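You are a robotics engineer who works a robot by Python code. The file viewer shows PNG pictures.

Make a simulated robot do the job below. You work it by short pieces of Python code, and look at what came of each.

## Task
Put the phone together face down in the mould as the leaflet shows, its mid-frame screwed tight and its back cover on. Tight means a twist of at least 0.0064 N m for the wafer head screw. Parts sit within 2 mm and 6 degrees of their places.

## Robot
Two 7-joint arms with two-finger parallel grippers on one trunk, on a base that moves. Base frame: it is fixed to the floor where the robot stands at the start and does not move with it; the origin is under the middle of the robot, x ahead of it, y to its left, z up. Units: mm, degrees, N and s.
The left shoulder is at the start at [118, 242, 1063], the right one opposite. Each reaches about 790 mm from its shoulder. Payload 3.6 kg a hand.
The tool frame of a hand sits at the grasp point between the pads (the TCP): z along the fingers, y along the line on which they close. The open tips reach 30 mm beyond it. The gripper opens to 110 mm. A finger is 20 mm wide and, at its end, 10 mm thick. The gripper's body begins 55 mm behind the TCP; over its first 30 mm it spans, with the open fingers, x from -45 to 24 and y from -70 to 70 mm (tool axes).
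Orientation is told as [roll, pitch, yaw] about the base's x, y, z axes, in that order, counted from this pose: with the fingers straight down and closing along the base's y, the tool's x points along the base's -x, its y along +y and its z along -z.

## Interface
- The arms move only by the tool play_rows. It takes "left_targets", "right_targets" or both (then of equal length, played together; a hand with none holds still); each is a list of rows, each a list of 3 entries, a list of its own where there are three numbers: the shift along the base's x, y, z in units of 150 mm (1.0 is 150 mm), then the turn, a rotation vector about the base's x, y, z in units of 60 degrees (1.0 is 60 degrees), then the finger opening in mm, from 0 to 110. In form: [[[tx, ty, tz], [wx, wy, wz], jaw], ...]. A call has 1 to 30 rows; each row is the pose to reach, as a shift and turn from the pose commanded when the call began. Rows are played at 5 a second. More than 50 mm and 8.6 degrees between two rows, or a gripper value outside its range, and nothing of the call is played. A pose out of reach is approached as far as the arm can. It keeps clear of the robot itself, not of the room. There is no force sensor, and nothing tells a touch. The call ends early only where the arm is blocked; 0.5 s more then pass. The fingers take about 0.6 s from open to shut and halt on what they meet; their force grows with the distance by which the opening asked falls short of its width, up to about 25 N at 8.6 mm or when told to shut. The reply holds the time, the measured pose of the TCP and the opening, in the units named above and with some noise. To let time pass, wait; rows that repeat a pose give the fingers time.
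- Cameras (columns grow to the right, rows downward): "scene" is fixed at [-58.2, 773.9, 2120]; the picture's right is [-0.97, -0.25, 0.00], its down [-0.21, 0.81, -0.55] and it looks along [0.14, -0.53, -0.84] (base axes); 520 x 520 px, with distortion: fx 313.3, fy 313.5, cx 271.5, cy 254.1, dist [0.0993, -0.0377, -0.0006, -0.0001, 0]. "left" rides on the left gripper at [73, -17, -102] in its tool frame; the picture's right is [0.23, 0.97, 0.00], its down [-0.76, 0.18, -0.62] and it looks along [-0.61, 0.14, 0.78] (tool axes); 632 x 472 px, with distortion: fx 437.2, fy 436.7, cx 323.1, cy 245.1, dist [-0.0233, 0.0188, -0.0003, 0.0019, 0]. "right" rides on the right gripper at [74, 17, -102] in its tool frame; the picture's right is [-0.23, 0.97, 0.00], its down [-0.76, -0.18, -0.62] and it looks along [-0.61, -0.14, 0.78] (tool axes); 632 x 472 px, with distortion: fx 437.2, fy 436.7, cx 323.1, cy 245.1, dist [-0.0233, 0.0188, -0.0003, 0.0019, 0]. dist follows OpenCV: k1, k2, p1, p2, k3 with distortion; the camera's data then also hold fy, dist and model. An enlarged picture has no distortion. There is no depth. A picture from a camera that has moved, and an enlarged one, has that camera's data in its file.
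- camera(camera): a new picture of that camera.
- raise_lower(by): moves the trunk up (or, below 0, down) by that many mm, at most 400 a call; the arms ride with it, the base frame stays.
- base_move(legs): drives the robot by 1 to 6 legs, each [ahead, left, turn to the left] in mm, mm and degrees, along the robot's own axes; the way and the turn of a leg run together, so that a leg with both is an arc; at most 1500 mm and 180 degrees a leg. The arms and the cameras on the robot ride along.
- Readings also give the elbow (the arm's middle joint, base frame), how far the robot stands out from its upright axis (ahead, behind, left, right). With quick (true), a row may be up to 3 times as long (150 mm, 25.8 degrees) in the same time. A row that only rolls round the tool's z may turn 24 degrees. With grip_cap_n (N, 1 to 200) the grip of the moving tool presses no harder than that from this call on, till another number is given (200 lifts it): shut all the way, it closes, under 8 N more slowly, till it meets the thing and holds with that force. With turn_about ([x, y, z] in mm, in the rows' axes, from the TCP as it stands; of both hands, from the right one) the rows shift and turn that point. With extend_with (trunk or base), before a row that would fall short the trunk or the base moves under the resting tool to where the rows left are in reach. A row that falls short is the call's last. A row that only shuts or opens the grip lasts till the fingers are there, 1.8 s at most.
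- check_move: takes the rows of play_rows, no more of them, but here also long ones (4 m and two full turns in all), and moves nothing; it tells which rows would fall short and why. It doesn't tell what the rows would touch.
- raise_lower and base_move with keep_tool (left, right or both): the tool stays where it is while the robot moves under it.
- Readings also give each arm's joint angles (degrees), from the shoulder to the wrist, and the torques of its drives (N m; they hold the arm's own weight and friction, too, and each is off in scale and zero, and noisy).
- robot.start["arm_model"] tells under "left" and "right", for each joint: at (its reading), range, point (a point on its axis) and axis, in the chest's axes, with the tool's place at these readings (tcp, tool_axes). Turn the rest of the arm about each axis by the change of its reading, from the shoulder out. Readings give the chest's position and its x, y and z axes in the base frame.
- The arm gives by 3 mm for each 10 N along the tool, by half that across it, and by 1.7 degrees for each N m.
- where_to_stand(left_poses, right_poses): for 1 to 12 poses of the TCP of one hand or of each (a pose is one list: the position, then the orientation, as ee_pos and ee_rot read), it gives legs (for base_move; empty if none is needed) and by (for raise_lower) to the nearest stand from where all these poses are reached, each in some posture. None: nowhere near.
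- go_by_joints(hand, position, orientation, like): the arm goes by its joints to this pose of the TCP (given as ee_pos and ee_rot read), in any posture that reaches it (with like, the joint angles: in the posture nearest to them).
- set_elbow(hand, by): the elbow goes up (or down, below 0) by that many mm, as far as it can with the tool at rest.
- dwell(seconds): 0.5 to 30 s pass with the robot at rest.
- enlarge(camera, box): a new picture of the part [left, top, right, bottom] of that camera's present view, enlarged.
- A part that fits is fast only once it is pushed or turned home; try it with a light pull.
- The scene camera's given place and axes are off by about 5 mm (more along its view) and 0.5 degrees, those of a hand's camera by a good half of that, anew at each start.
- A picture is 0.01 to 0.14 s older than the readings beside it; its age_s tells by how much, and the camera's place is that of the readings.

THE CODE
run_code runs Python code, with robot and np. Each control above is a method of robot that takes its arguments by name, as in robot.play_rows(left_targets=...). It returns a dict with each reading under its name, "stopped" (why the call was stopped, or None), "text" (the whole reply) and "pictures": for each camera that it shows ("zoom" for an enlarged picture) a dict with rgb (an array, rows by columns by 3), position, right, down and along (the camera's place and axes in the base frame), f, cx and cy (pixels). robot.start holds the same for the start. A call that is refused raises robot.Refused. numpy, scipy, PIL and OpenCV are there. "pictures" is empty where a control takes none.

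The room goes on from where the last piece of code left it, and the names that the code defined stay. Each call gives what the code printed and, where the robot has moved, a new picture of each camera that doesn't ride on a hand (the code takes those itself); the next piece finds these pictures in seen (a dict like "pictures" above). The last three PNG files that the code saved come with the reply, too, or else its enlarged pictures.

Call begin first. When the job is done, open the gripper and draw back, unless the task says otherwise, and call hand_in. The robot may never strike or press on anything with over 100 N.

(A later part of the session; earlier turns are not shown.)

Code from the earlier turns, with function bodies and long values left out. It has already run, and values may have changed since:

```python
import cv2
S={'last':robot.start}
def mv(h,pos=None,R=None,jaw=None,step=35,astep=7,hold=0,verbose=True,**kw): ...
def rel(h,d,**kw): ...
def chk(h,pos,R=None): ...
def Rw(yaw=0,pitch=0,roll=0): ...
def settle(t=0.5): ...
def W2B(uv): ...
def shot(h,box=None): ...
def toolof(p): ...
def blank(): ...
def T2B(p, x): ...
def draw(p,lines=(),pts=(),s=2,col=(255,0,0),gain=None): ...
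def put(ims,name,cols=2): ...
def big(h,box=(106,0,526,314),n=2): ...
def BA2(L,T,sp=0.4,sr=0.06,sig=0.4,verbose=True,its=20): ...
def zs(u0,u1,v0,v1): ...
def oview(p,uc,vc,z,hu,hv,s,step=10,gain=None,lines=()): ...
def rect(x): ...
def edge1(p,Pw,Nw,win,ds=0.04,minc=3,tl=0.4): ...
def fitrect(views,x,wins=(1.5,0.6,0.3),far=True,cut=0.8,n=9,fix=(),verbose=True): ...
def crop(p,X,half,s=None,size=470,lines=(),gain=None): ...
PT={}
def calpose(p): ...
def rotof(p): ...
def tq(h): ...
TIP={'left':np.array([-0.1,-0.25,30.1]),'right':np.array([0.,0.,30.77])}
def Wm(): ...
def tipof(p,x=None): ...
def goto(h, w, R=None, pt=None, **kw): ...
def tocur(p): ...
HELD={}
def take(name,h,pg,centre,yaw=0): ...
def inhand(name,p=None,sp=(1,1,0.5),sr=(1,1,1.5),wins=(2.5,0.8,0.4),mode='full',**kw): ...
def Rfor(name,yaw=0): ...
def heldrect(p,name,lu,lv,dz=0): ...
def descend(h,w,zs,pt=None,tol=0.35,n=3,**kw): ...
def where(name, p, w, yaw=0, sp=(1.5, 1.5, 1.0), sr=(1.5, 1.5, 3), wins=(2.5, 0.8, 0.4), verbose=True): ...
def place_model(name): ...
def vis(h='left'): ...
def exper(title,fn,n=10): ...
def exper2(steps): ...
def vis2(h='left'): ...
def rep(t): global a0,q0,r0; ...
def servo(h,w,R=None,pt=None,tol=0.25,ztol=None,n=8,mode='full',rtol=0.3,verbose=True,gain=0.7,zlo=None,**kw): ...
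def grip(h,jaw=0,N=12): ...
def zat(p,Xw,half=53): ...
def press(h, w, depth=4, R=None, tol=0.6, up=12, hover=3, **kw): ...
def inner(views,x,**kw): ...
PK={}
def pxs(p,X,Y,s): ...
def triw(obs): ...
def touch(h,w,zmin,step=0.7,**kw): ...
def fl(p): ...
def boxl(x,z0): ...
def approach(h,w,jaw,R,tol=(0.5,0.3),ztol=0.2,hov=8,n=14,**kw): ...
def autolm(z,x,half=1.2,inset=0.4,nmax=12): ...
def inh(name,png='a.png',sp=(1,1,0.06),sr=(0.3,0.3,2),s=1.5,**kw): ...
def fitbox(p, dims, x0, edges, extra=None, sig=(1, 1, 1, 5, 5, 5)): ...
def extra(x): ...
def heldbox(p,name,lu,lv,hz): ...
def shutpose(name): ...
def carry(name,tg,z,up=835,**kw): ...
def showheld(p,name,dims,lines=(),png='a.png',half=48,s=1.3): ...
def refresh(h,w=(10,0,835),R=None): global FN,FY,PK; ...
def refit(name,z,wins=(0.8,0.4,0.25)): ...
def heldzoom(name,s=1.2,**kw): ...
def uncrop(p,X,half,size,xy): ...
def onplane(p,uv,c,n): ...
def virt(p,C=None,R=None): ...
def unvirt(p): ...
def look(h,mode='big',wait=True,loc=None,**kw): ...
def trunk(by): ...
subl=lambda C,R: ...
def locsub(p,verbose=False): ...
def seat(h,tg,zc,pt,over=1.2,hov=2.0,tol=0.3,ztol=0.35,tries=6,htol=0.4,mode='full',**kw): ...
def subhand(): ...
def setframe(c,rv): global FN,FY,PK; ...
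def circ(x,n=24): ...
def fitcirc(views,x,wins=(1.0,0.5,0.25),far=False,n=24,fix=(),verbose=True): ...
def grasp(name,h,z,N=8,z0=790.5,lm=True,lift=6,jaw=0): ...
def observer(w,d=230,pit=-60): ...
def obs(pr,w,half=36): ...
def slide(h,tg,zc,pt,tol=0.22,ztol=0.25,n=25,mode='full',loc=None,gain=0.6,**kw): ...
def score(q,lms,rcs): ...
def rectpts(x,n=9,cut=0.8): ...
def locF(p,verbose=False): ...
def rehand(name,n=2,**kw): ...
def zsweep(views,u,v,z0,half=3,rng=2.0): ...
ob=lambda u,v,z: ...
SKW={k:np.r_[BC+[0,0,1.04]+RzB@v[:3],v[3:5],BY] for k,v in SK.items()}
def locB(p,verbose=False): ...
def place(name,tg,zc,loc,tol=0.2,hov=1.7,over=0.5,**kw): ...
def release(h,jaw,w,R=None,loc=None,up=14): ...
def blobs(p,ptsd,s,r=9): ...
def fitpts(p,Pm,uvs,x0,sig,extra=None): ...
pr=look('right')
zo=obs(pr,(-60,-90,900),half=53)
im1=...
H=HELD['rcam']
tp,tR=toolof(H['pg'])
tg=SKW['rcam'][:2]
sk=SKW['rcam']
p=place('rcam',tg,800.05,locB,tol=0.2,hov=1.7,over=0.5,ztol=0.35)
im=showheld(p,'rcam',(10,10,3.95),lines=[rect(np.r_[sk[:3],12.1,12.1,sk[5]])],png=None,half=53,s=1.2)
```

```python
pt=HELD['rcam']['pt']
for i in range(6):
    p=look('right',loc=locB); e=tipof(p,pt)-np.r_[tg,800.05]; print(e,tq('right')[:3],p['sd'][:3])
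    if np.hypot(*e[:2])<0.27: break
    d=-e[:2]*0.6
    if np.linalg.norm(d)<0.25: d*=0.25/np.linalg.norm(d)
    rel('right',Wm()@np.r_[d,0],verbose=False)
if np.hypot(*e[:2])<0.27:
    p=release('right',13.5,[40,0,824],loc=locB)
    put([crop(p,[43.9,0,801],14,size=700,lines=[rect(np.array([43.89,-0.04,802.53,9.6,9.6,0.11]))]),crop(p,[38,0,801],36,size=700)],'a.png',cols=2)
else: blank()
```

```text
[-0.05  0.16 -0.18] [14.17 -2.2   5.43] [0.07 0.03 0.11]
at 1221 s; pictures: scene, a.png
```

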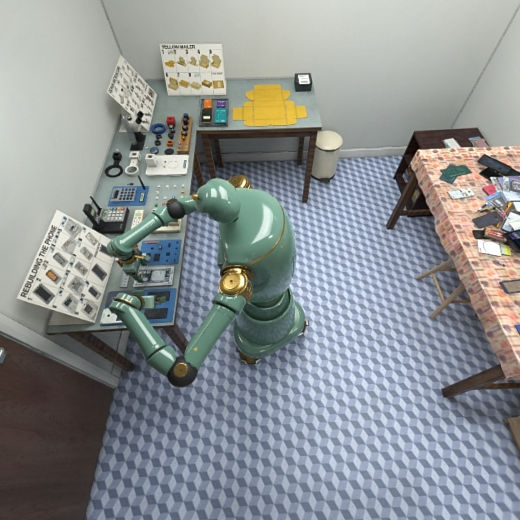

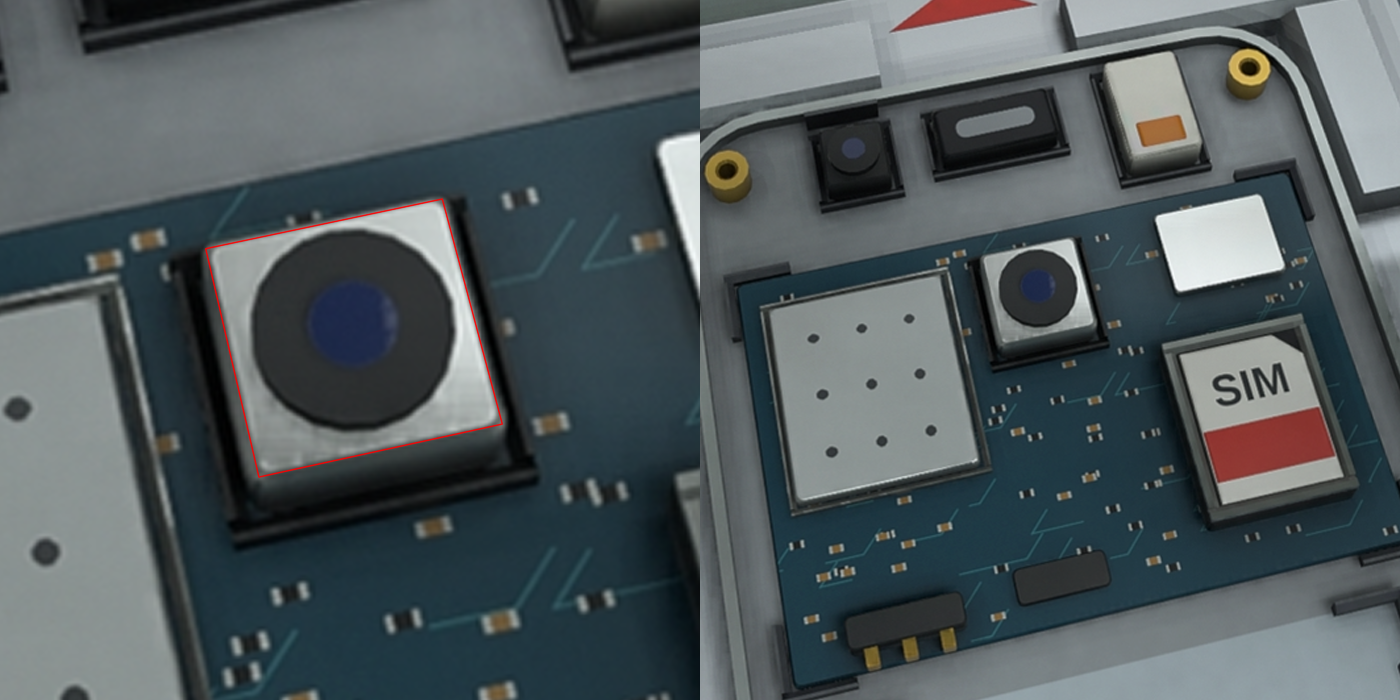

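```python
print(PT['sim'])
pA=p
goto('right',[27,-18,824],Rw(0,5),verbose=False); pB=look('right',loc=locB)
print('sim z',zsweep([pA,pB],29,-18.1,802.2,half=3.5,rng=2.5))
xs=fitrect([pA,pB],[26.89,-18.12,802.3,PT['sim'][3],PT['sim'][4],0.1],far=True,fix=(3,4))
goto('right',[44,0,824],Rw(0),verbose=False)
mv('right',jaw=0,verbose=False,grip_cap_n=12); settle()
press('right',[43.9,0,803.43],3,R=Rw(0),loc=locB)
goto('right',[39,18.5,812],verbose=False)
press('right',[39,18.5,800.1],3,R=Rw(0),loc=locB)
goto('right',[26.5,-18.5,812],verbose=False)
press('right',[26.5,-18.5,802.45],3,R=Rw(0),loc=locB)
mv('right',jaw=80,verbose=False); goto('right',[40,0,824],Rw(0,5),verbose=False); p=look('right',loc=locB)
put([crop(p,[38,0,801],36,size=900,lines=[rect(np.array([43.89,-0.04,802.53,9.6,9.6,0.11])),rect(xs),rect(np.array([38.86,17.91,800.1,19.8,17.8,0.11]))])],'a.png',cols=1)
```

```text
[  36.94 -167.26  791.33   14.99   12.14    0.11]
sim z (802.5, 1.0)
[ 26.68 -18.19 802.56  14.99  12.14   0.07] n [17  0  0 17] med 0.014
servo right it 5 at [ 43.49  -0.09 806.1 ] err [-0.41 -0.09 -0.33] rot err [-0.07 -0.19 -0.06] sd [0.05 0.04 0.08] OK
pressed at [ 43.68  -0.12 803.14] dtorque [-2.87 -0.01 -1.51]
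servo right it 2 at [ 39.55  18.7  802.92] err [ 0.55  0.2  -0.18] rot err [-0.04 -0.16 -0.08] sd [0.05 0.04 0.08] OK
pressed at [ 38.85  18.95 799.99] dtorque [-3.07  0.05 -1.62]
servo right it 2 at [ 26.62 -18.18 806.09] err [0.12 0.32 0.64] rot err [ 0.01 -0.16 -0.08] sd [0.06 0.04 0.09] OK
pressed at [ 26.17 -18.48 802.31] dtorque [-3.47  0.23 -2.01]
at 1248 s; pictures: scene, a.png
```

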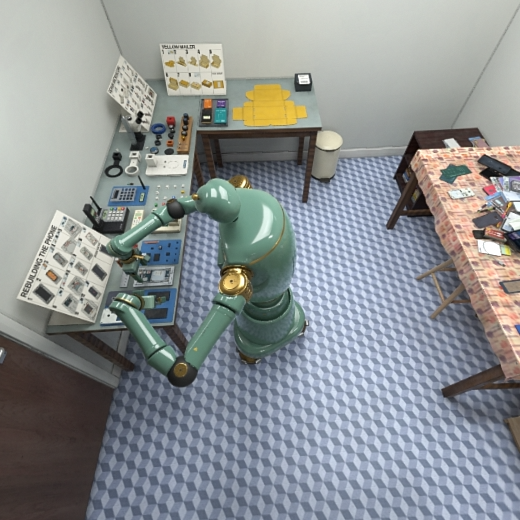

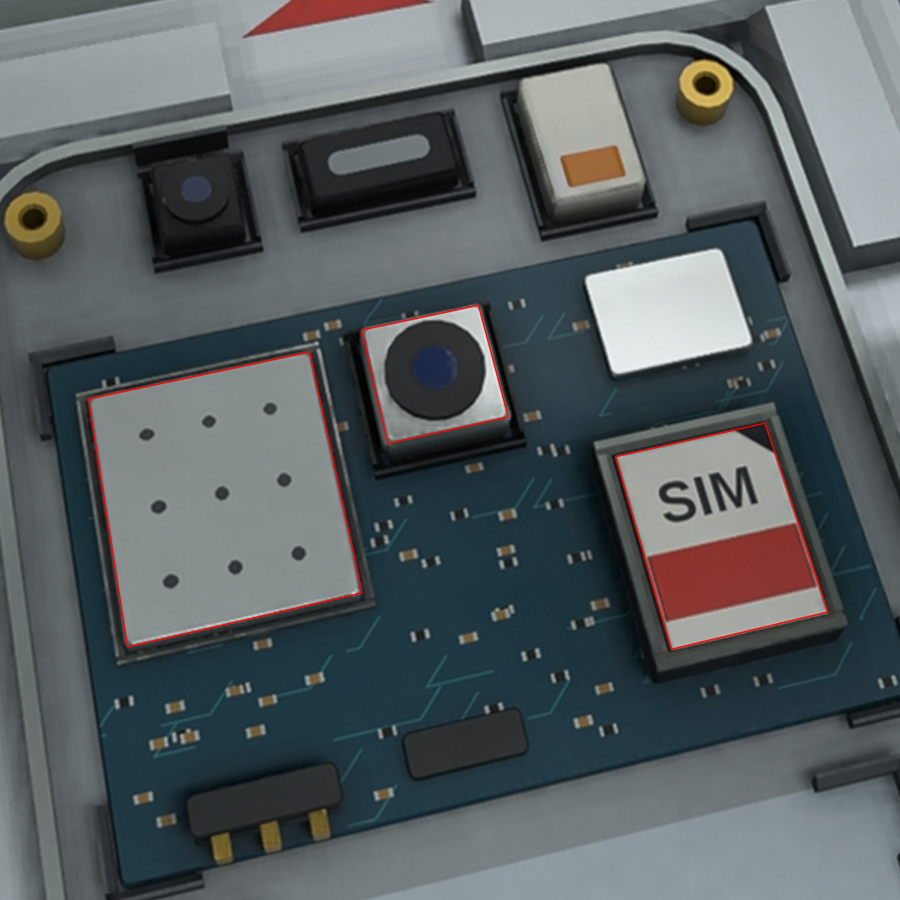

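```python
import os
print([f for f in os.listdir('.') if not f[0].isdigit()])
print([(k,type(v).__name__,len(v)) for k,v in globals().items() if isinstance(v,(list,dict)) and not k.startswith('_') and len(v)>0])
goto('right',[-55,-5,824],Rw(0,5),jaw=110,verbose=False); p=look('right',loc=locF); pS1=p
put([crop(p,[-58,0,799],38,size=1000)],'a.png',cols=1)
```

```text
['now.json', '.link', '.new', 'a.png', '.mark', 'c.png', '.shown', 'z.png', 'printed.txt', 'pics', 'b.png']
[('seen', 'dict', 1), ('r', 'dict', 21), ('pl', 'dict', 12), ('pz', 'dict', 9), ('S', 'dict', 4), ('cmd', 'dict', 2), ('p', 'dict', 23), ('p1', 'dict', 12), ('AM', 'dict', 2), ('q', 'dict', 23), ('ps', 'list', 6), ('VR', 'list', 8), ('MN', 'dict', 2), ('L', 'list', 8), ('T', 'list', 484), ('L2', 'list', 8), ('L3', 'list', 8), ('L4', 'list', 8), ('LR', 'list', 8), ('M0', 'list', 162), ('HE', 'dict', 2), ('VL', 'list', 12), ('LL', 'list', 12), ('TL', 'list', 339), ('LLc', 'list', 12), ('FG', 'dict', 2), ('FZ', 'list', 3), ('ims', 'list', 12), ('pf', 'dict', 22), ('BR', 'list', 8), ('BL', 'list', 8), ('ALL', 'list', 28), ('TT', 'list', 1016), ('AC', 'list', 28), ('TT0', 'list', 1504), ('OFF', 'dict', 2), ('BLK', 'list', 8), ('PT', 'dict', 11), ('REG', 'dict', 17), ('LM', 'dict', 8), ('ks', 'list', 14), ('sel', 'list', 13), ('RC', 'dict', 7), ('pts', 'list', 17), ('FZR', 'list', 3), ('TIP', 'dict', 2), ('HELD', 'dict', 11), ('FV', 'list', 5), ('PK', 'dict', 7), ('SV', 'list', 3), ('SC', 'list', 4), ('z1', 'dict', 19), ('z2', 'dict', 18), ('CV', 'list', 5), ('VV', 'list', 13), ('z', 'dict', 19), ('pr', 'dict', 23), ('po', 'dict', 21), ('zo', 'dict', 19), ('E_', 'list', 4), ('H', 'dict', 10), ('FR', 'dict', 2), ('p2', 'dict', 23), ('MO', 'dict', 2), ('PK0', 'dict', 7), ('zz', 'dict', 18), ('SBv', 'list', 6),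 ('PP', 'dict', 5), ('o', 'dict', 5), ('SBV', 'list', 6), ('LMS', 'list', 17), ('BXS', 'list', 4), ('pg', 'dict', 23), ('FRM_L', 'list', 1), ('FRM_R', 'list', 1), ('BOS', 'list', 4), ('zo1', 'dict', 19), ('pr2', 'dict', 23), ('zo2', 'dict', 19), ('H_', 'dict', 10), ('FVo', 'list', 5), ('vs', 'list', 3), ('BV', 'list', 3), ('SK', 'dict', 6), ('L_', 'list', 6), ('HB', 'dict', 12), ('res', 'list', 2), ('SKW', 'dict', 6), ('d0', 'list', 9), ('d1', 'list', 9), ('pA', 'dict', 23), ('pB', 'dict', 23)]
at 1249 s; pictures: scene, a.png
```

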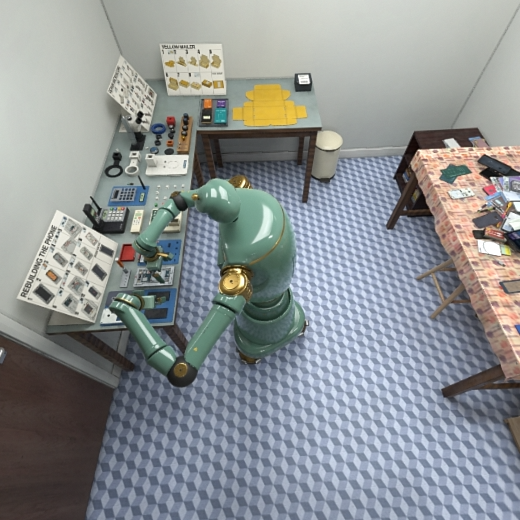

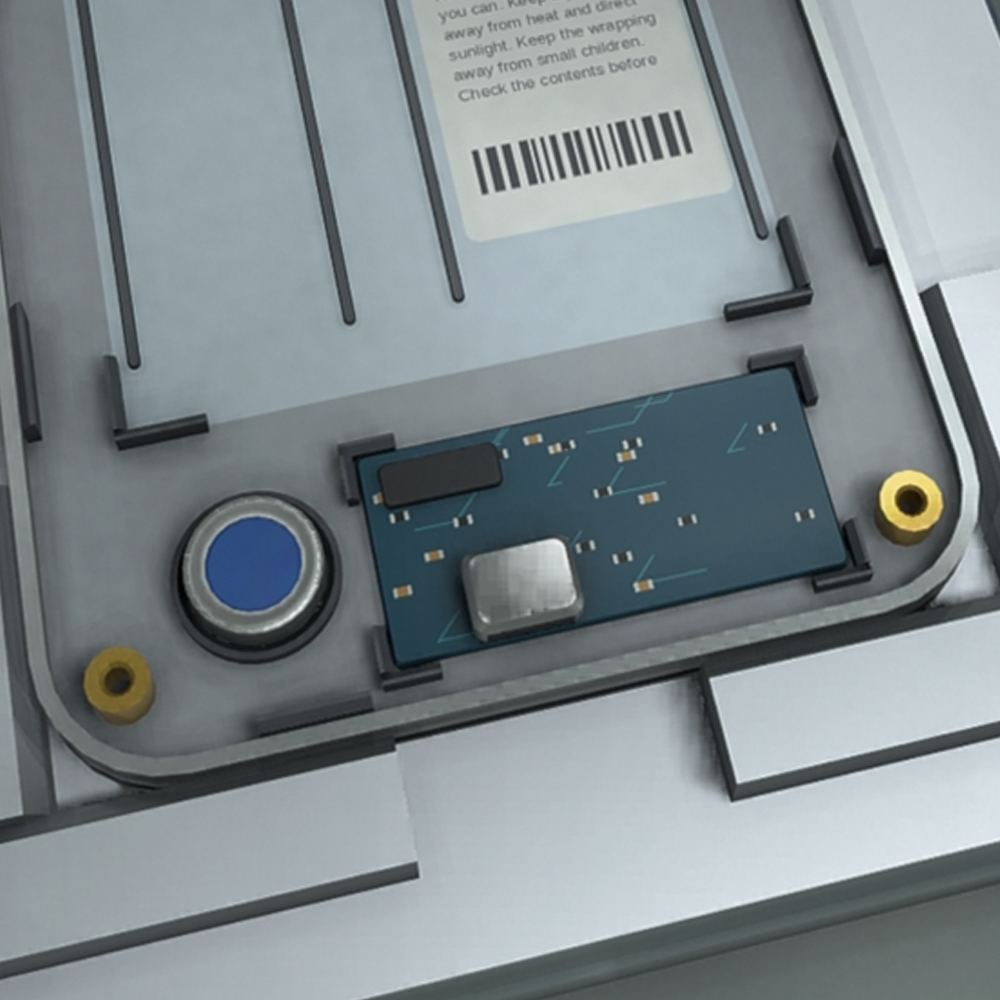

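```python
goto('right',[-55,-5,900],Rw(0,5),jaw=110,verbose=False)
w=[60,-10,960]; R=Rw(20,-40)
chk('right',W2B(np.array(w,float))-R@TIP['right'],R)
goto('right',w,R,verbose=False); settle()
pL=shot('right'); put(draw(pL,s=1.6),'a.png')
```

```text
every row is in reach
at 1253 s; pictures: scene, a.png
```

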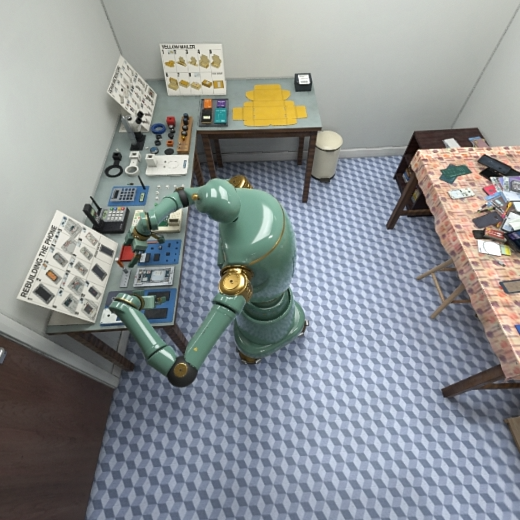

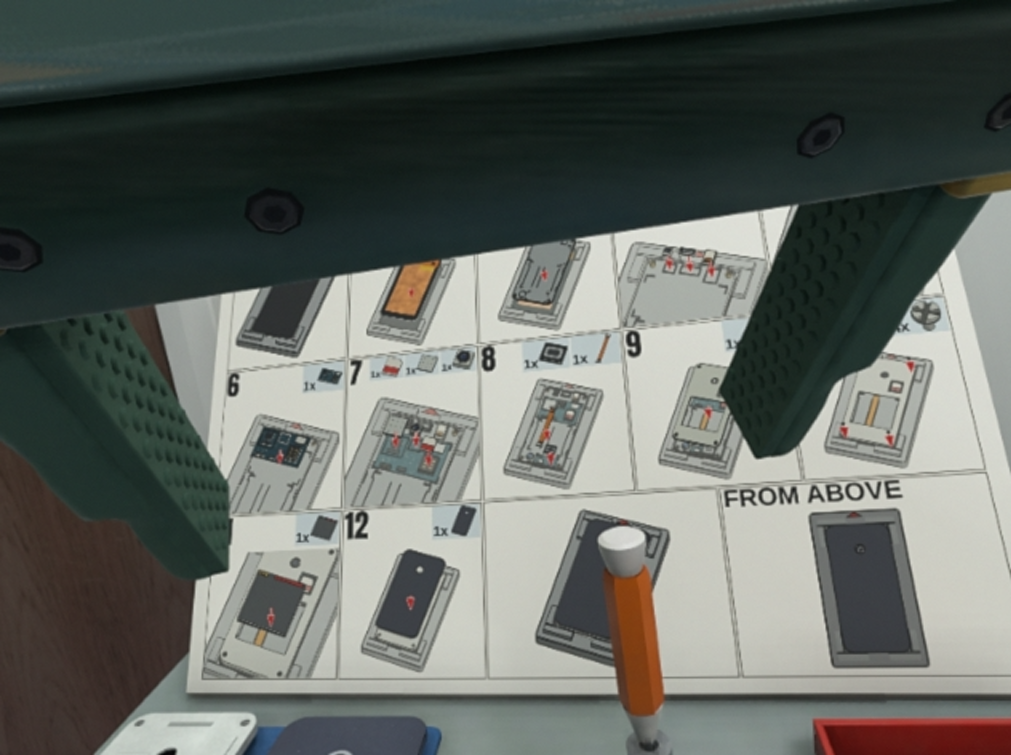

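```python
goto('right',[70,-20,975],Rw(16,-42),verbose=False); settle()
pL=shot('right'); put(draw(pL,s=1.2),'c.png')
```

```text
at 1254 s; pictures: scene, c.png
```

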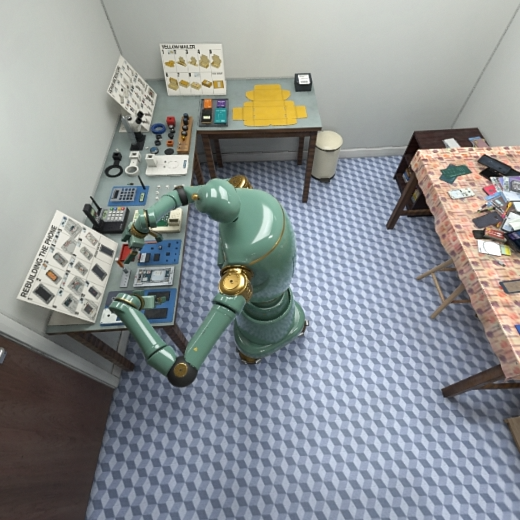

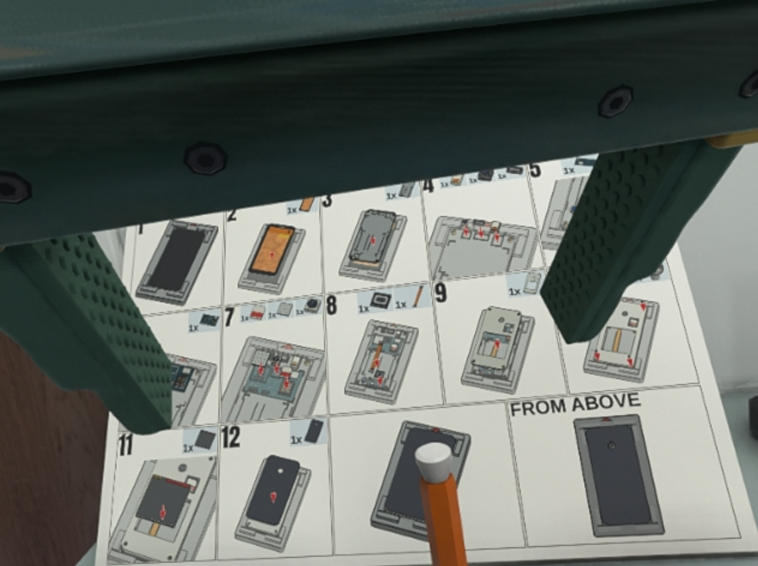

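```python
z8=shot('right',[262,260,372,342]); z9=shot('right',[360,250,470,332]); z11=shot('right',[70,360,216,470])
put(cv2.resize(z8['rgb'],None,fx=2.2,fy=2.2,interpolation=cv2.INTER_CUBIC),'a.png'); put(cv2.resize(z9['rgb'],None,fx=2.2,fy=2.2,interpolation=cv2.INTER_CUBIC),'b.png'); put(cv2.resize(z11['rgb'],None,fx=1.5,fy=1.5,interpolation=cv2.INTER_CUBIC),'c.png')
```

```text
at 1254 s; pictures: a.png, b.png, c.png
```

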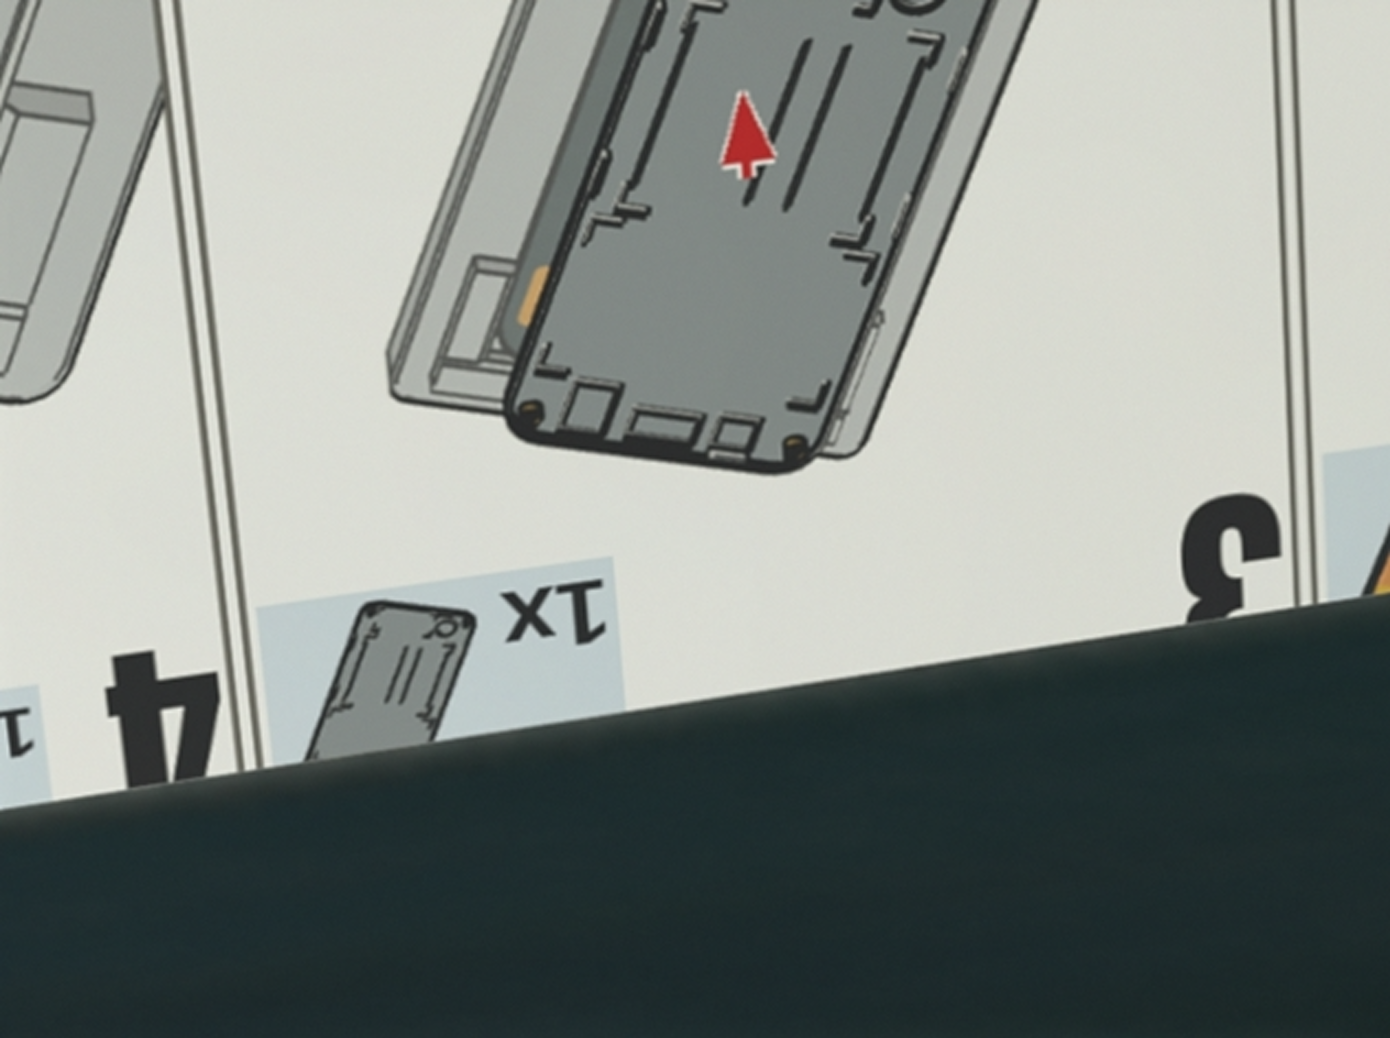

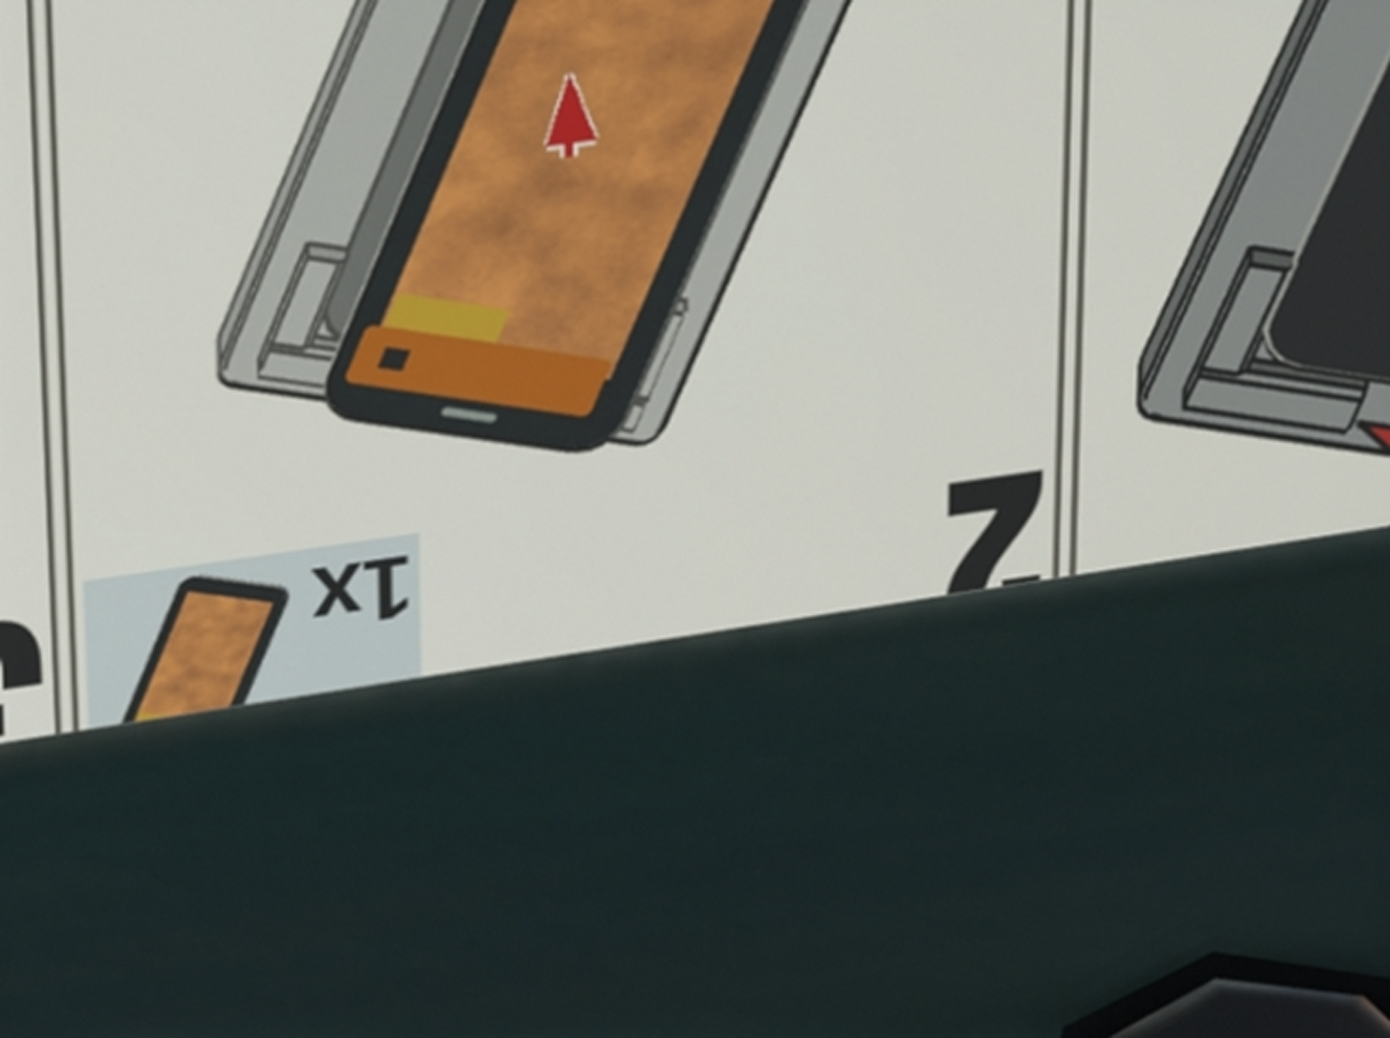

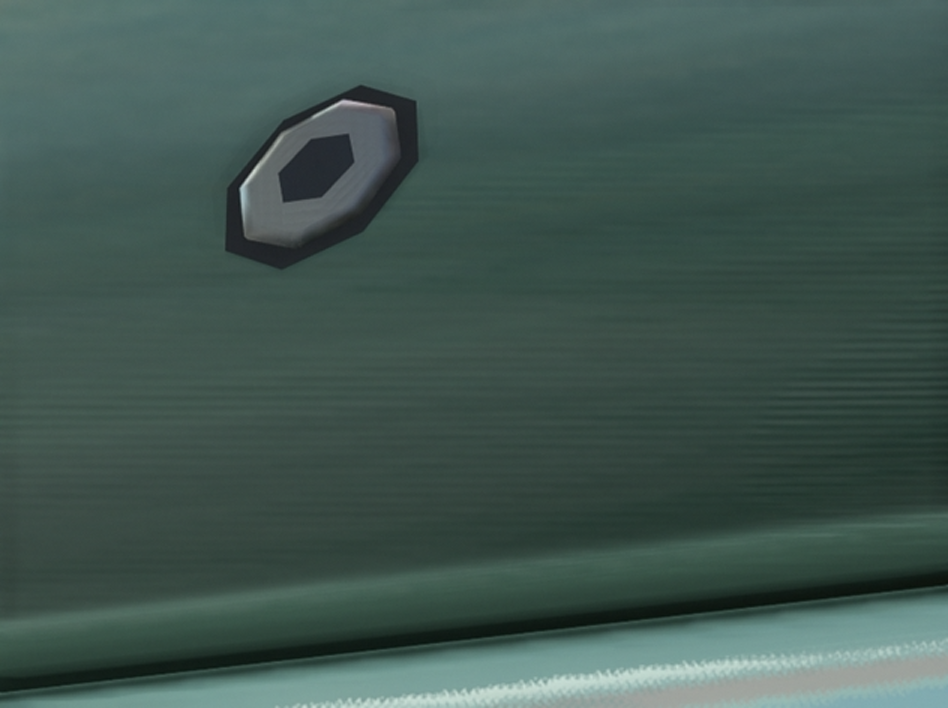

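```python
def zb(cx,cy,hw): return [cx-hw,cy-hw*0.747,cx+hw,cy+hw*0.747]
z8=shot('right',zb(314,168,54)); z9=shot('right',zb(217,177,54)); z11=shot('right',zb(493,58,70))
put(draw(z8,s=2.2),'a.png'); put(draw(z9,s=2.2),'b.png'); put(draw(z11,s=1.5),'c.png')
```

```text
at 1254 s; pictures: a.png, b.png, c.png
```

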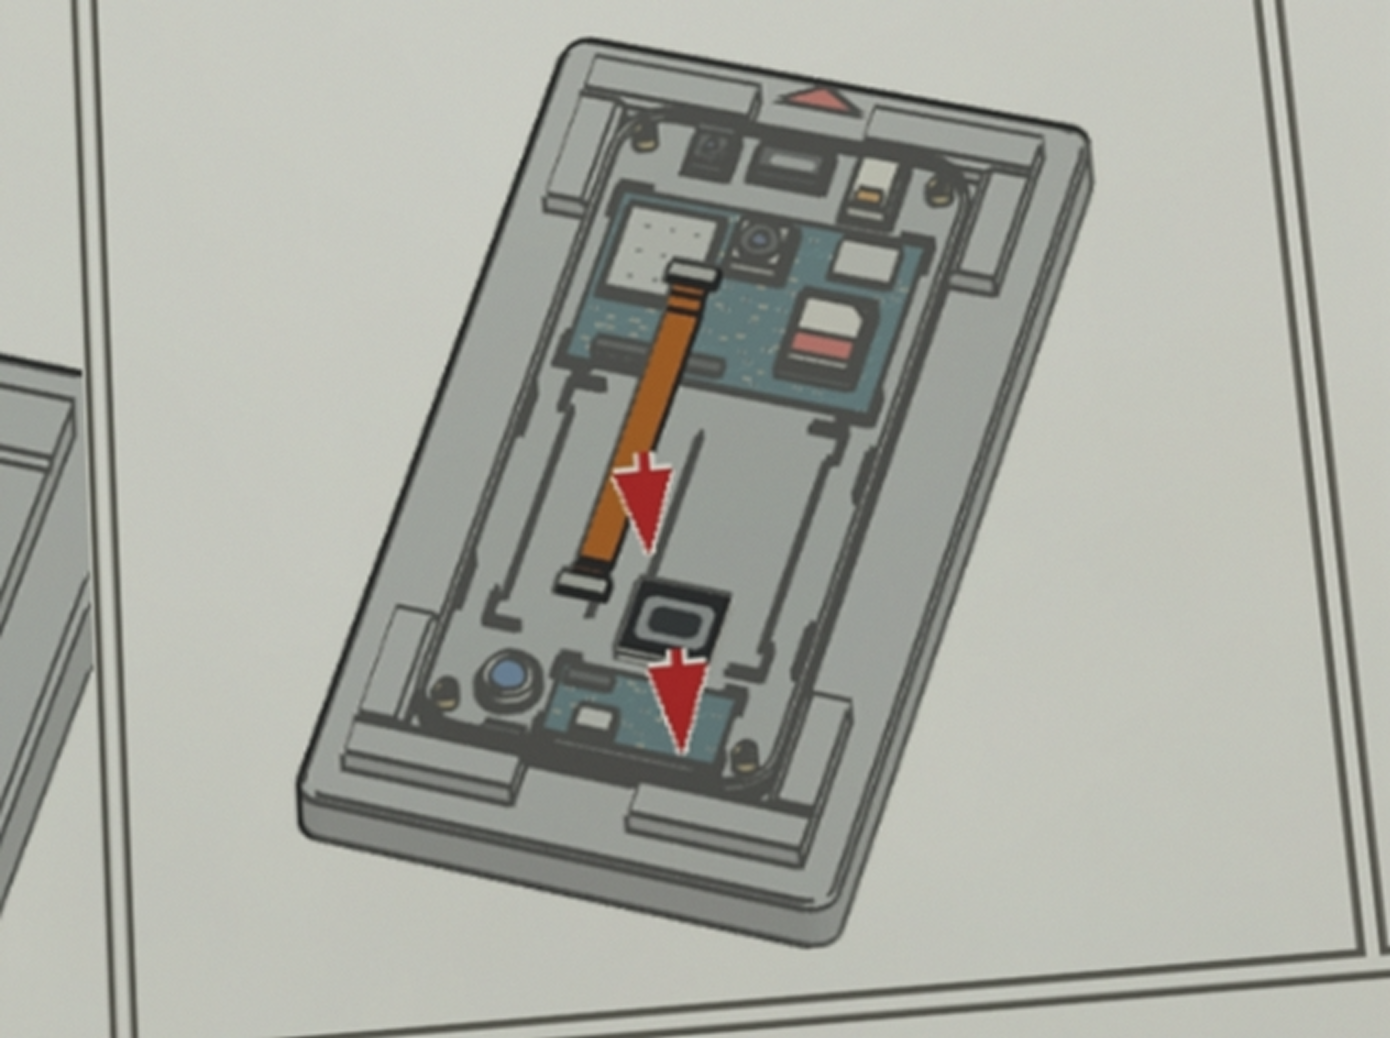

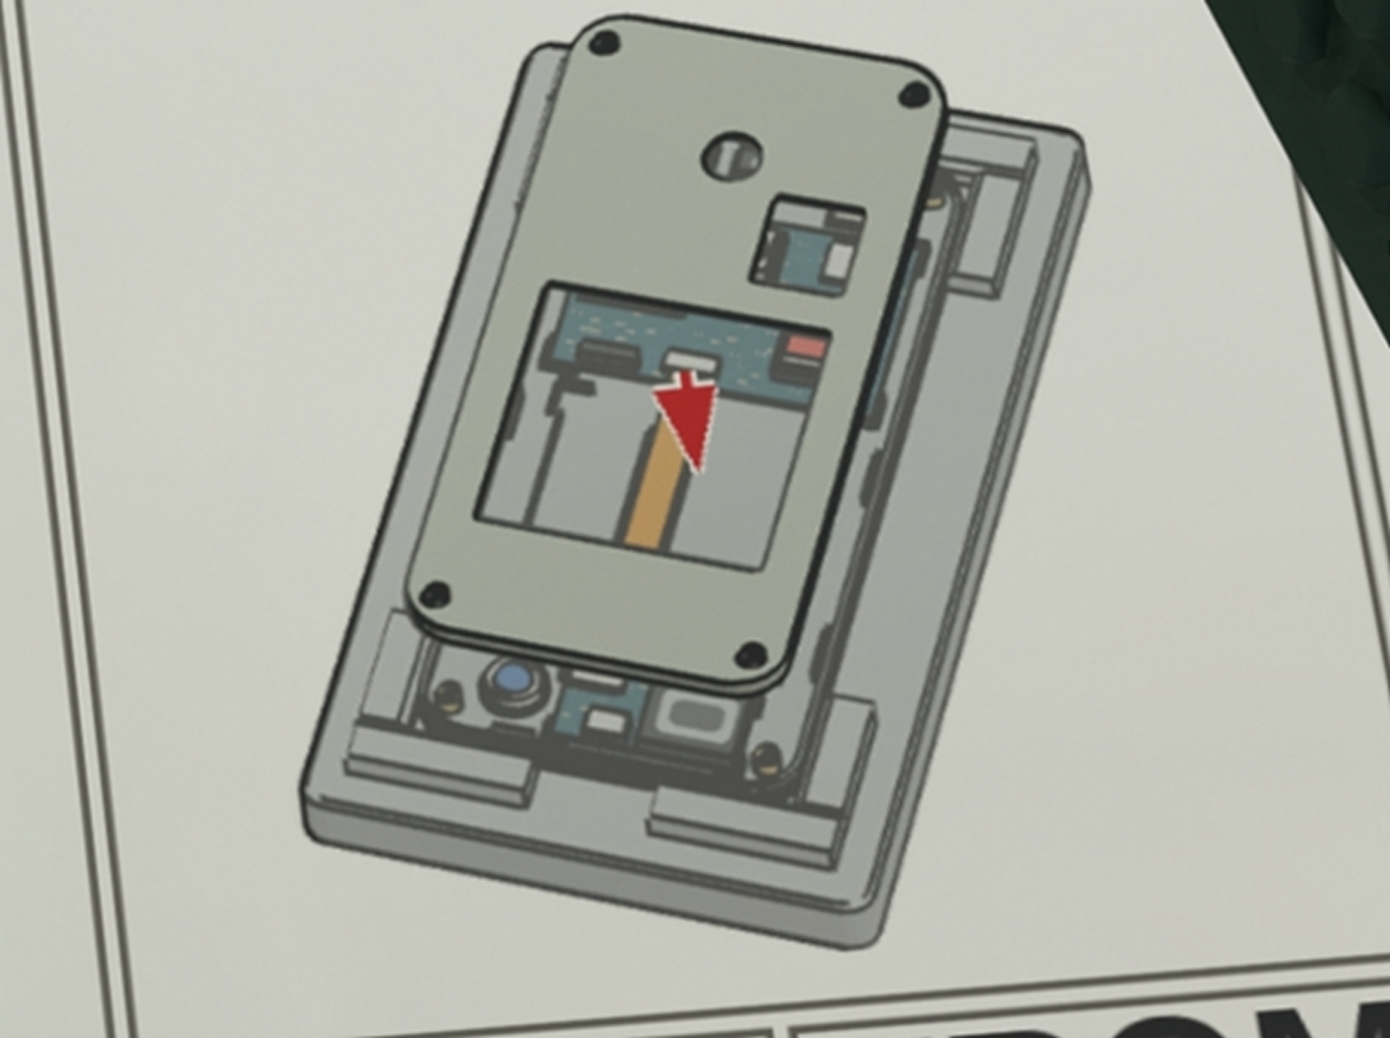

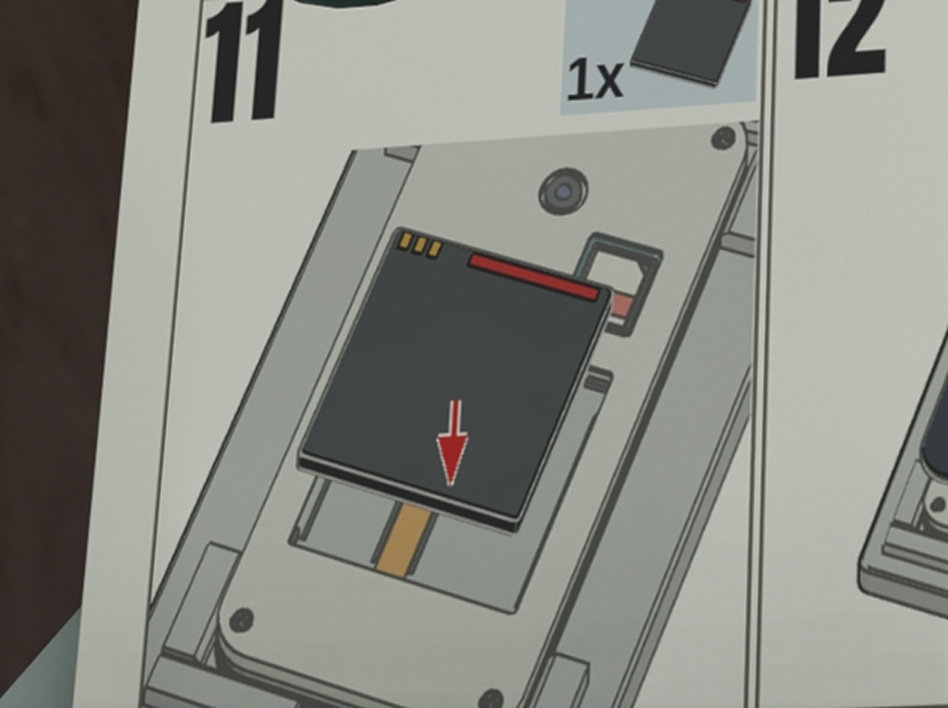

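```python
print({k:v for k,v in PK.items()}); print(PT['sub'],PT['spk'],PT.get('flex'))
xsub=fitrect([pS1],[-59.9,-7,798.55,PT['sub'][3],PT['sub'][4],0.1],far=False,fix=(2,))
goto('right',[-20,-100,930],Rw(0),verbose=False)
x=PT['spk']
goto('right',[x[0]+2,x[1]-14,818],Rw(0,0),jaw=110,verbose=False); pa=look('right'); za=zat(pa,x[:3],60)
goto('right',[x[0]+12,x[1]+25,820],Rw(0,15),verbose=False); pb=look('right'); zb_=zat(pb,x[:3],60)
x2=fitrect([za,zb_],x,far=True)
put([draw(za,boxl(x2,790.5),s=1.2,gain=0.7),draw(zb_,boxl(x2,790.5),s=1.2,gain=0.7)],'a.png')
put([crop(pS1,[-59,-7,799],22,size=800,lines=[rect(xsub)])],'b.png',cols=1)
```

```text
{'fcam': array([ 63.93,  15.42, 799.1 ,   9.05,   9.11,   0.02]), 'ear': array([ 64.46,  -0.07, 798.94,   8.05,  15.11,   0.02]), 'jack': array([ 61.99, -17.15, 798.94,  13.97,  10.2 ,   0.02]), 'board': array([ 32.83,   0.04, 799.23,  42.25,  62.  ,   0.02]), 'batt': array([-19.17,   0.02, 799.83,  56.02,  53.98,   0.02]), 'sub': array([-60.09,  -7.  , 799.51,  18.12,  35.95,   0.02]), 'ring': array([-59.37,  18.39, 798.92,  12.2 ,  12.2 ,   0.02])}
[-300.     0.   791.4   15.8   33.8    0. ] [  -3.15 -167.2   794.02   15.79   17.76    0.21] None
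[-60.31  -7.03 798.55  16.14  34.01  -0.04] n [9 8 9 9] med 0.013
  loc lm 20 edge 35 med 0.025 corr [ 0.56  0.35 -0.11 -0.   -0.12  0.07] sd [0.11 0.15 0.13 0.04 0.04 0.03]
  loc lm 38 edge 33 med 0.010 corr [ 0.59  0.12 -0.66  0.03  0.02 -0.04] sd [0.18 0.16 0.09 0.05 0.06 0.03]
[  -2.96 -167.23  793.73   15.88   17.83    0.24] n [18  0  9 18] med 0.028
at 1259 s; pictures: scene, a.png, b.png
```

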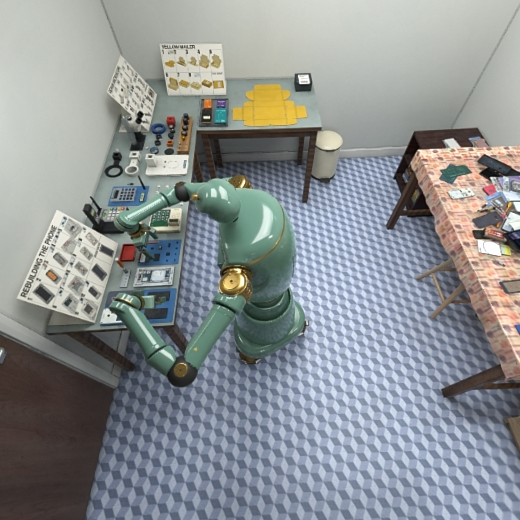

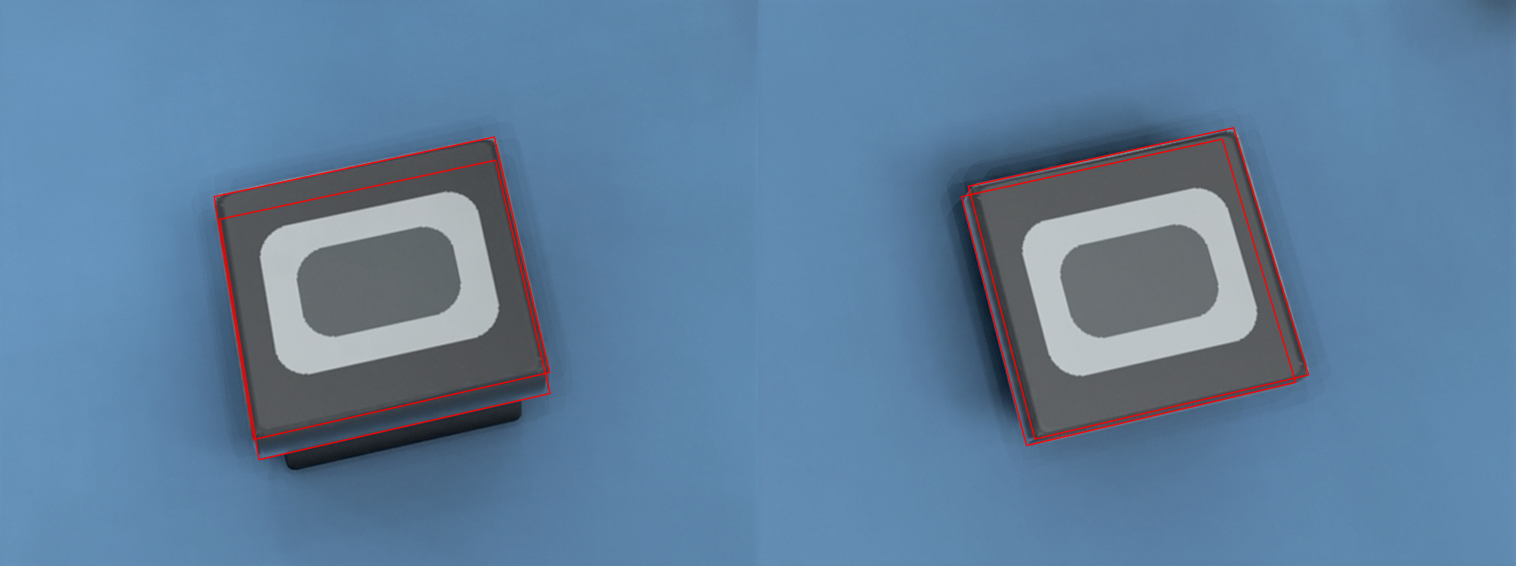

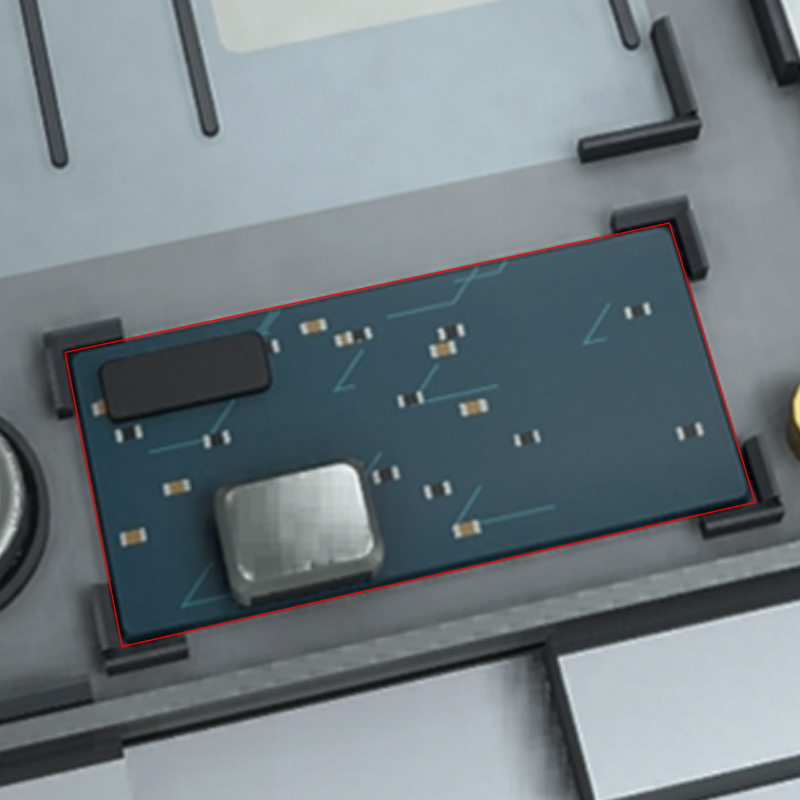

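```python
PT['spk']=x=np.array([-3.05,-167.22,793.95,15.85,17.8,0.2])
goto('right',[x[0]+8,x[1],822],Rw(0.2),verbose=False)
p=approach('right',[x[0]+8,x[1],792.1],22,Rw(0.2),tol=(0.5,0.25),ztol=0.25,n=14)
z=zat(p,x[:3],53)
put([draw(z,boxl(x,790.5),s=1.2,gain=0.7),draw(shot('right'),s=1.2)],'a.png',cols=2)
```

```text
servo right it 2 at [   4.78 -167.44  799.93] err [-0.17 -0.22 -0.17] rot err [-0.1  -0.15  0.18] sd [0.13 0.15 0.12] OK
servo right it 14 at [   5.74 -166.59  791.29] err [ 0.79  0.63 -0.81] rot err [-0.07  0.06  0.06] sd [0.13 0.16 0.11] not within tol
at 1280 s; pictures: scene, a.png
```

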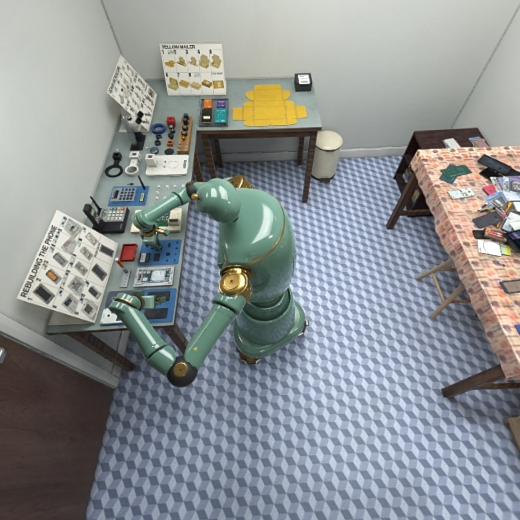

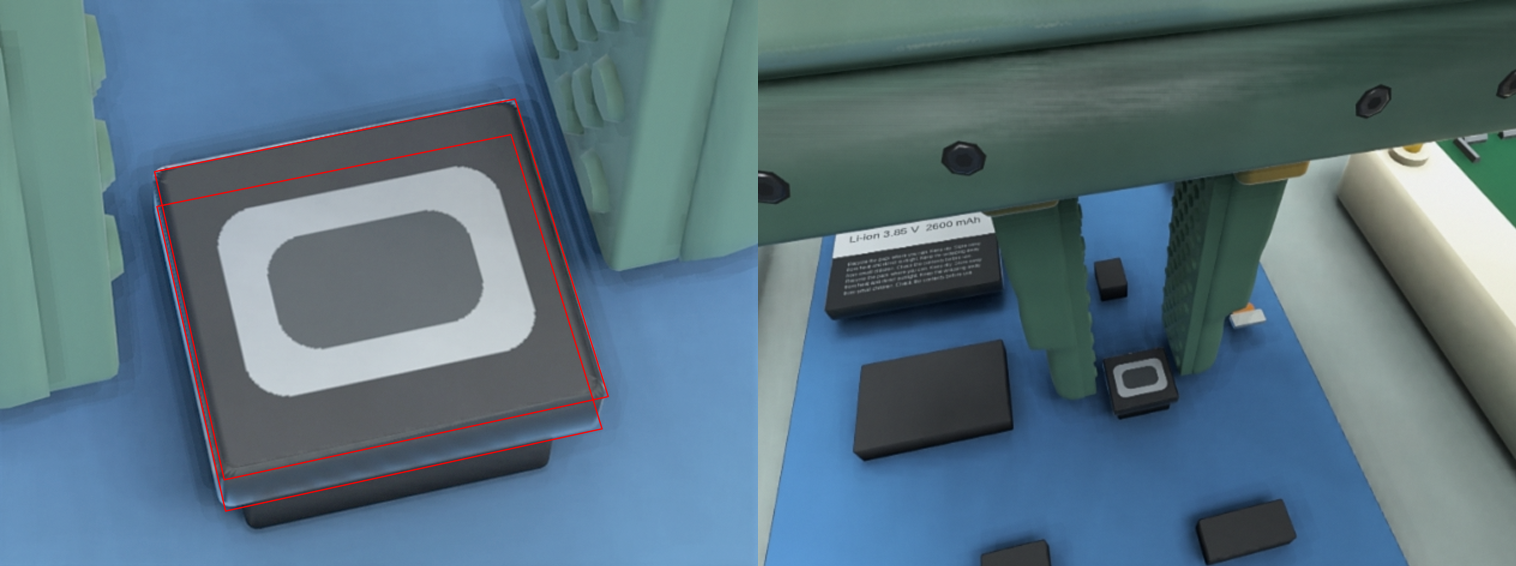

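```python
x=PT['spk']=fitrect([z],np.r_[x[:3],16.0,18.0,x[5]],fix=(2,3,4),far=True); 
p=servo('right',[x[0]+8,x[1],792.1],Rw(0.2),tol=(0.7,0.3),ztol=0.3,n=20,gain=0.6)
if p['done']:
    z=zat(p,x[:3],53); x=PT['spk']=fitrect([z],x,fix=(2,3,4),far=True)
    p=grasp('spk','right',z,N=200,lm=True,lift=0,jaw=16.2); shutpose('spk')
    if S['last']['right_finger_gap']<18.8:
        rel('right',[0,0,6],step=3,verbose=False); settle()
    z2,im=heldzoom('spk')
    put([HELD['spk']['im0'],im],'a.png',cols=2)
else: blank()
```

```text
[  -3.12 -167.04  793.95   16.     18.      0.24] n [9 0 0 9] med 0.006
servo right it 7 at [   4.33 -166.97  791.88] err [-0.54  0.07 -0.22] rot err [-0.07 -0.22  0.05] sd [0.12 0.16 0.11] OK
[  -3.12 -167.05  793.95   16.     18.      0.29] n [9 0 0 9] med 0.004
gap 17.6
tips when shut [   4.71 -166.86  792.37] part [  -3.12 -167.05  793.95]
spk [ 7.84 -0.15  1.84]
at 1290 s; pictures: scene, a.png
```

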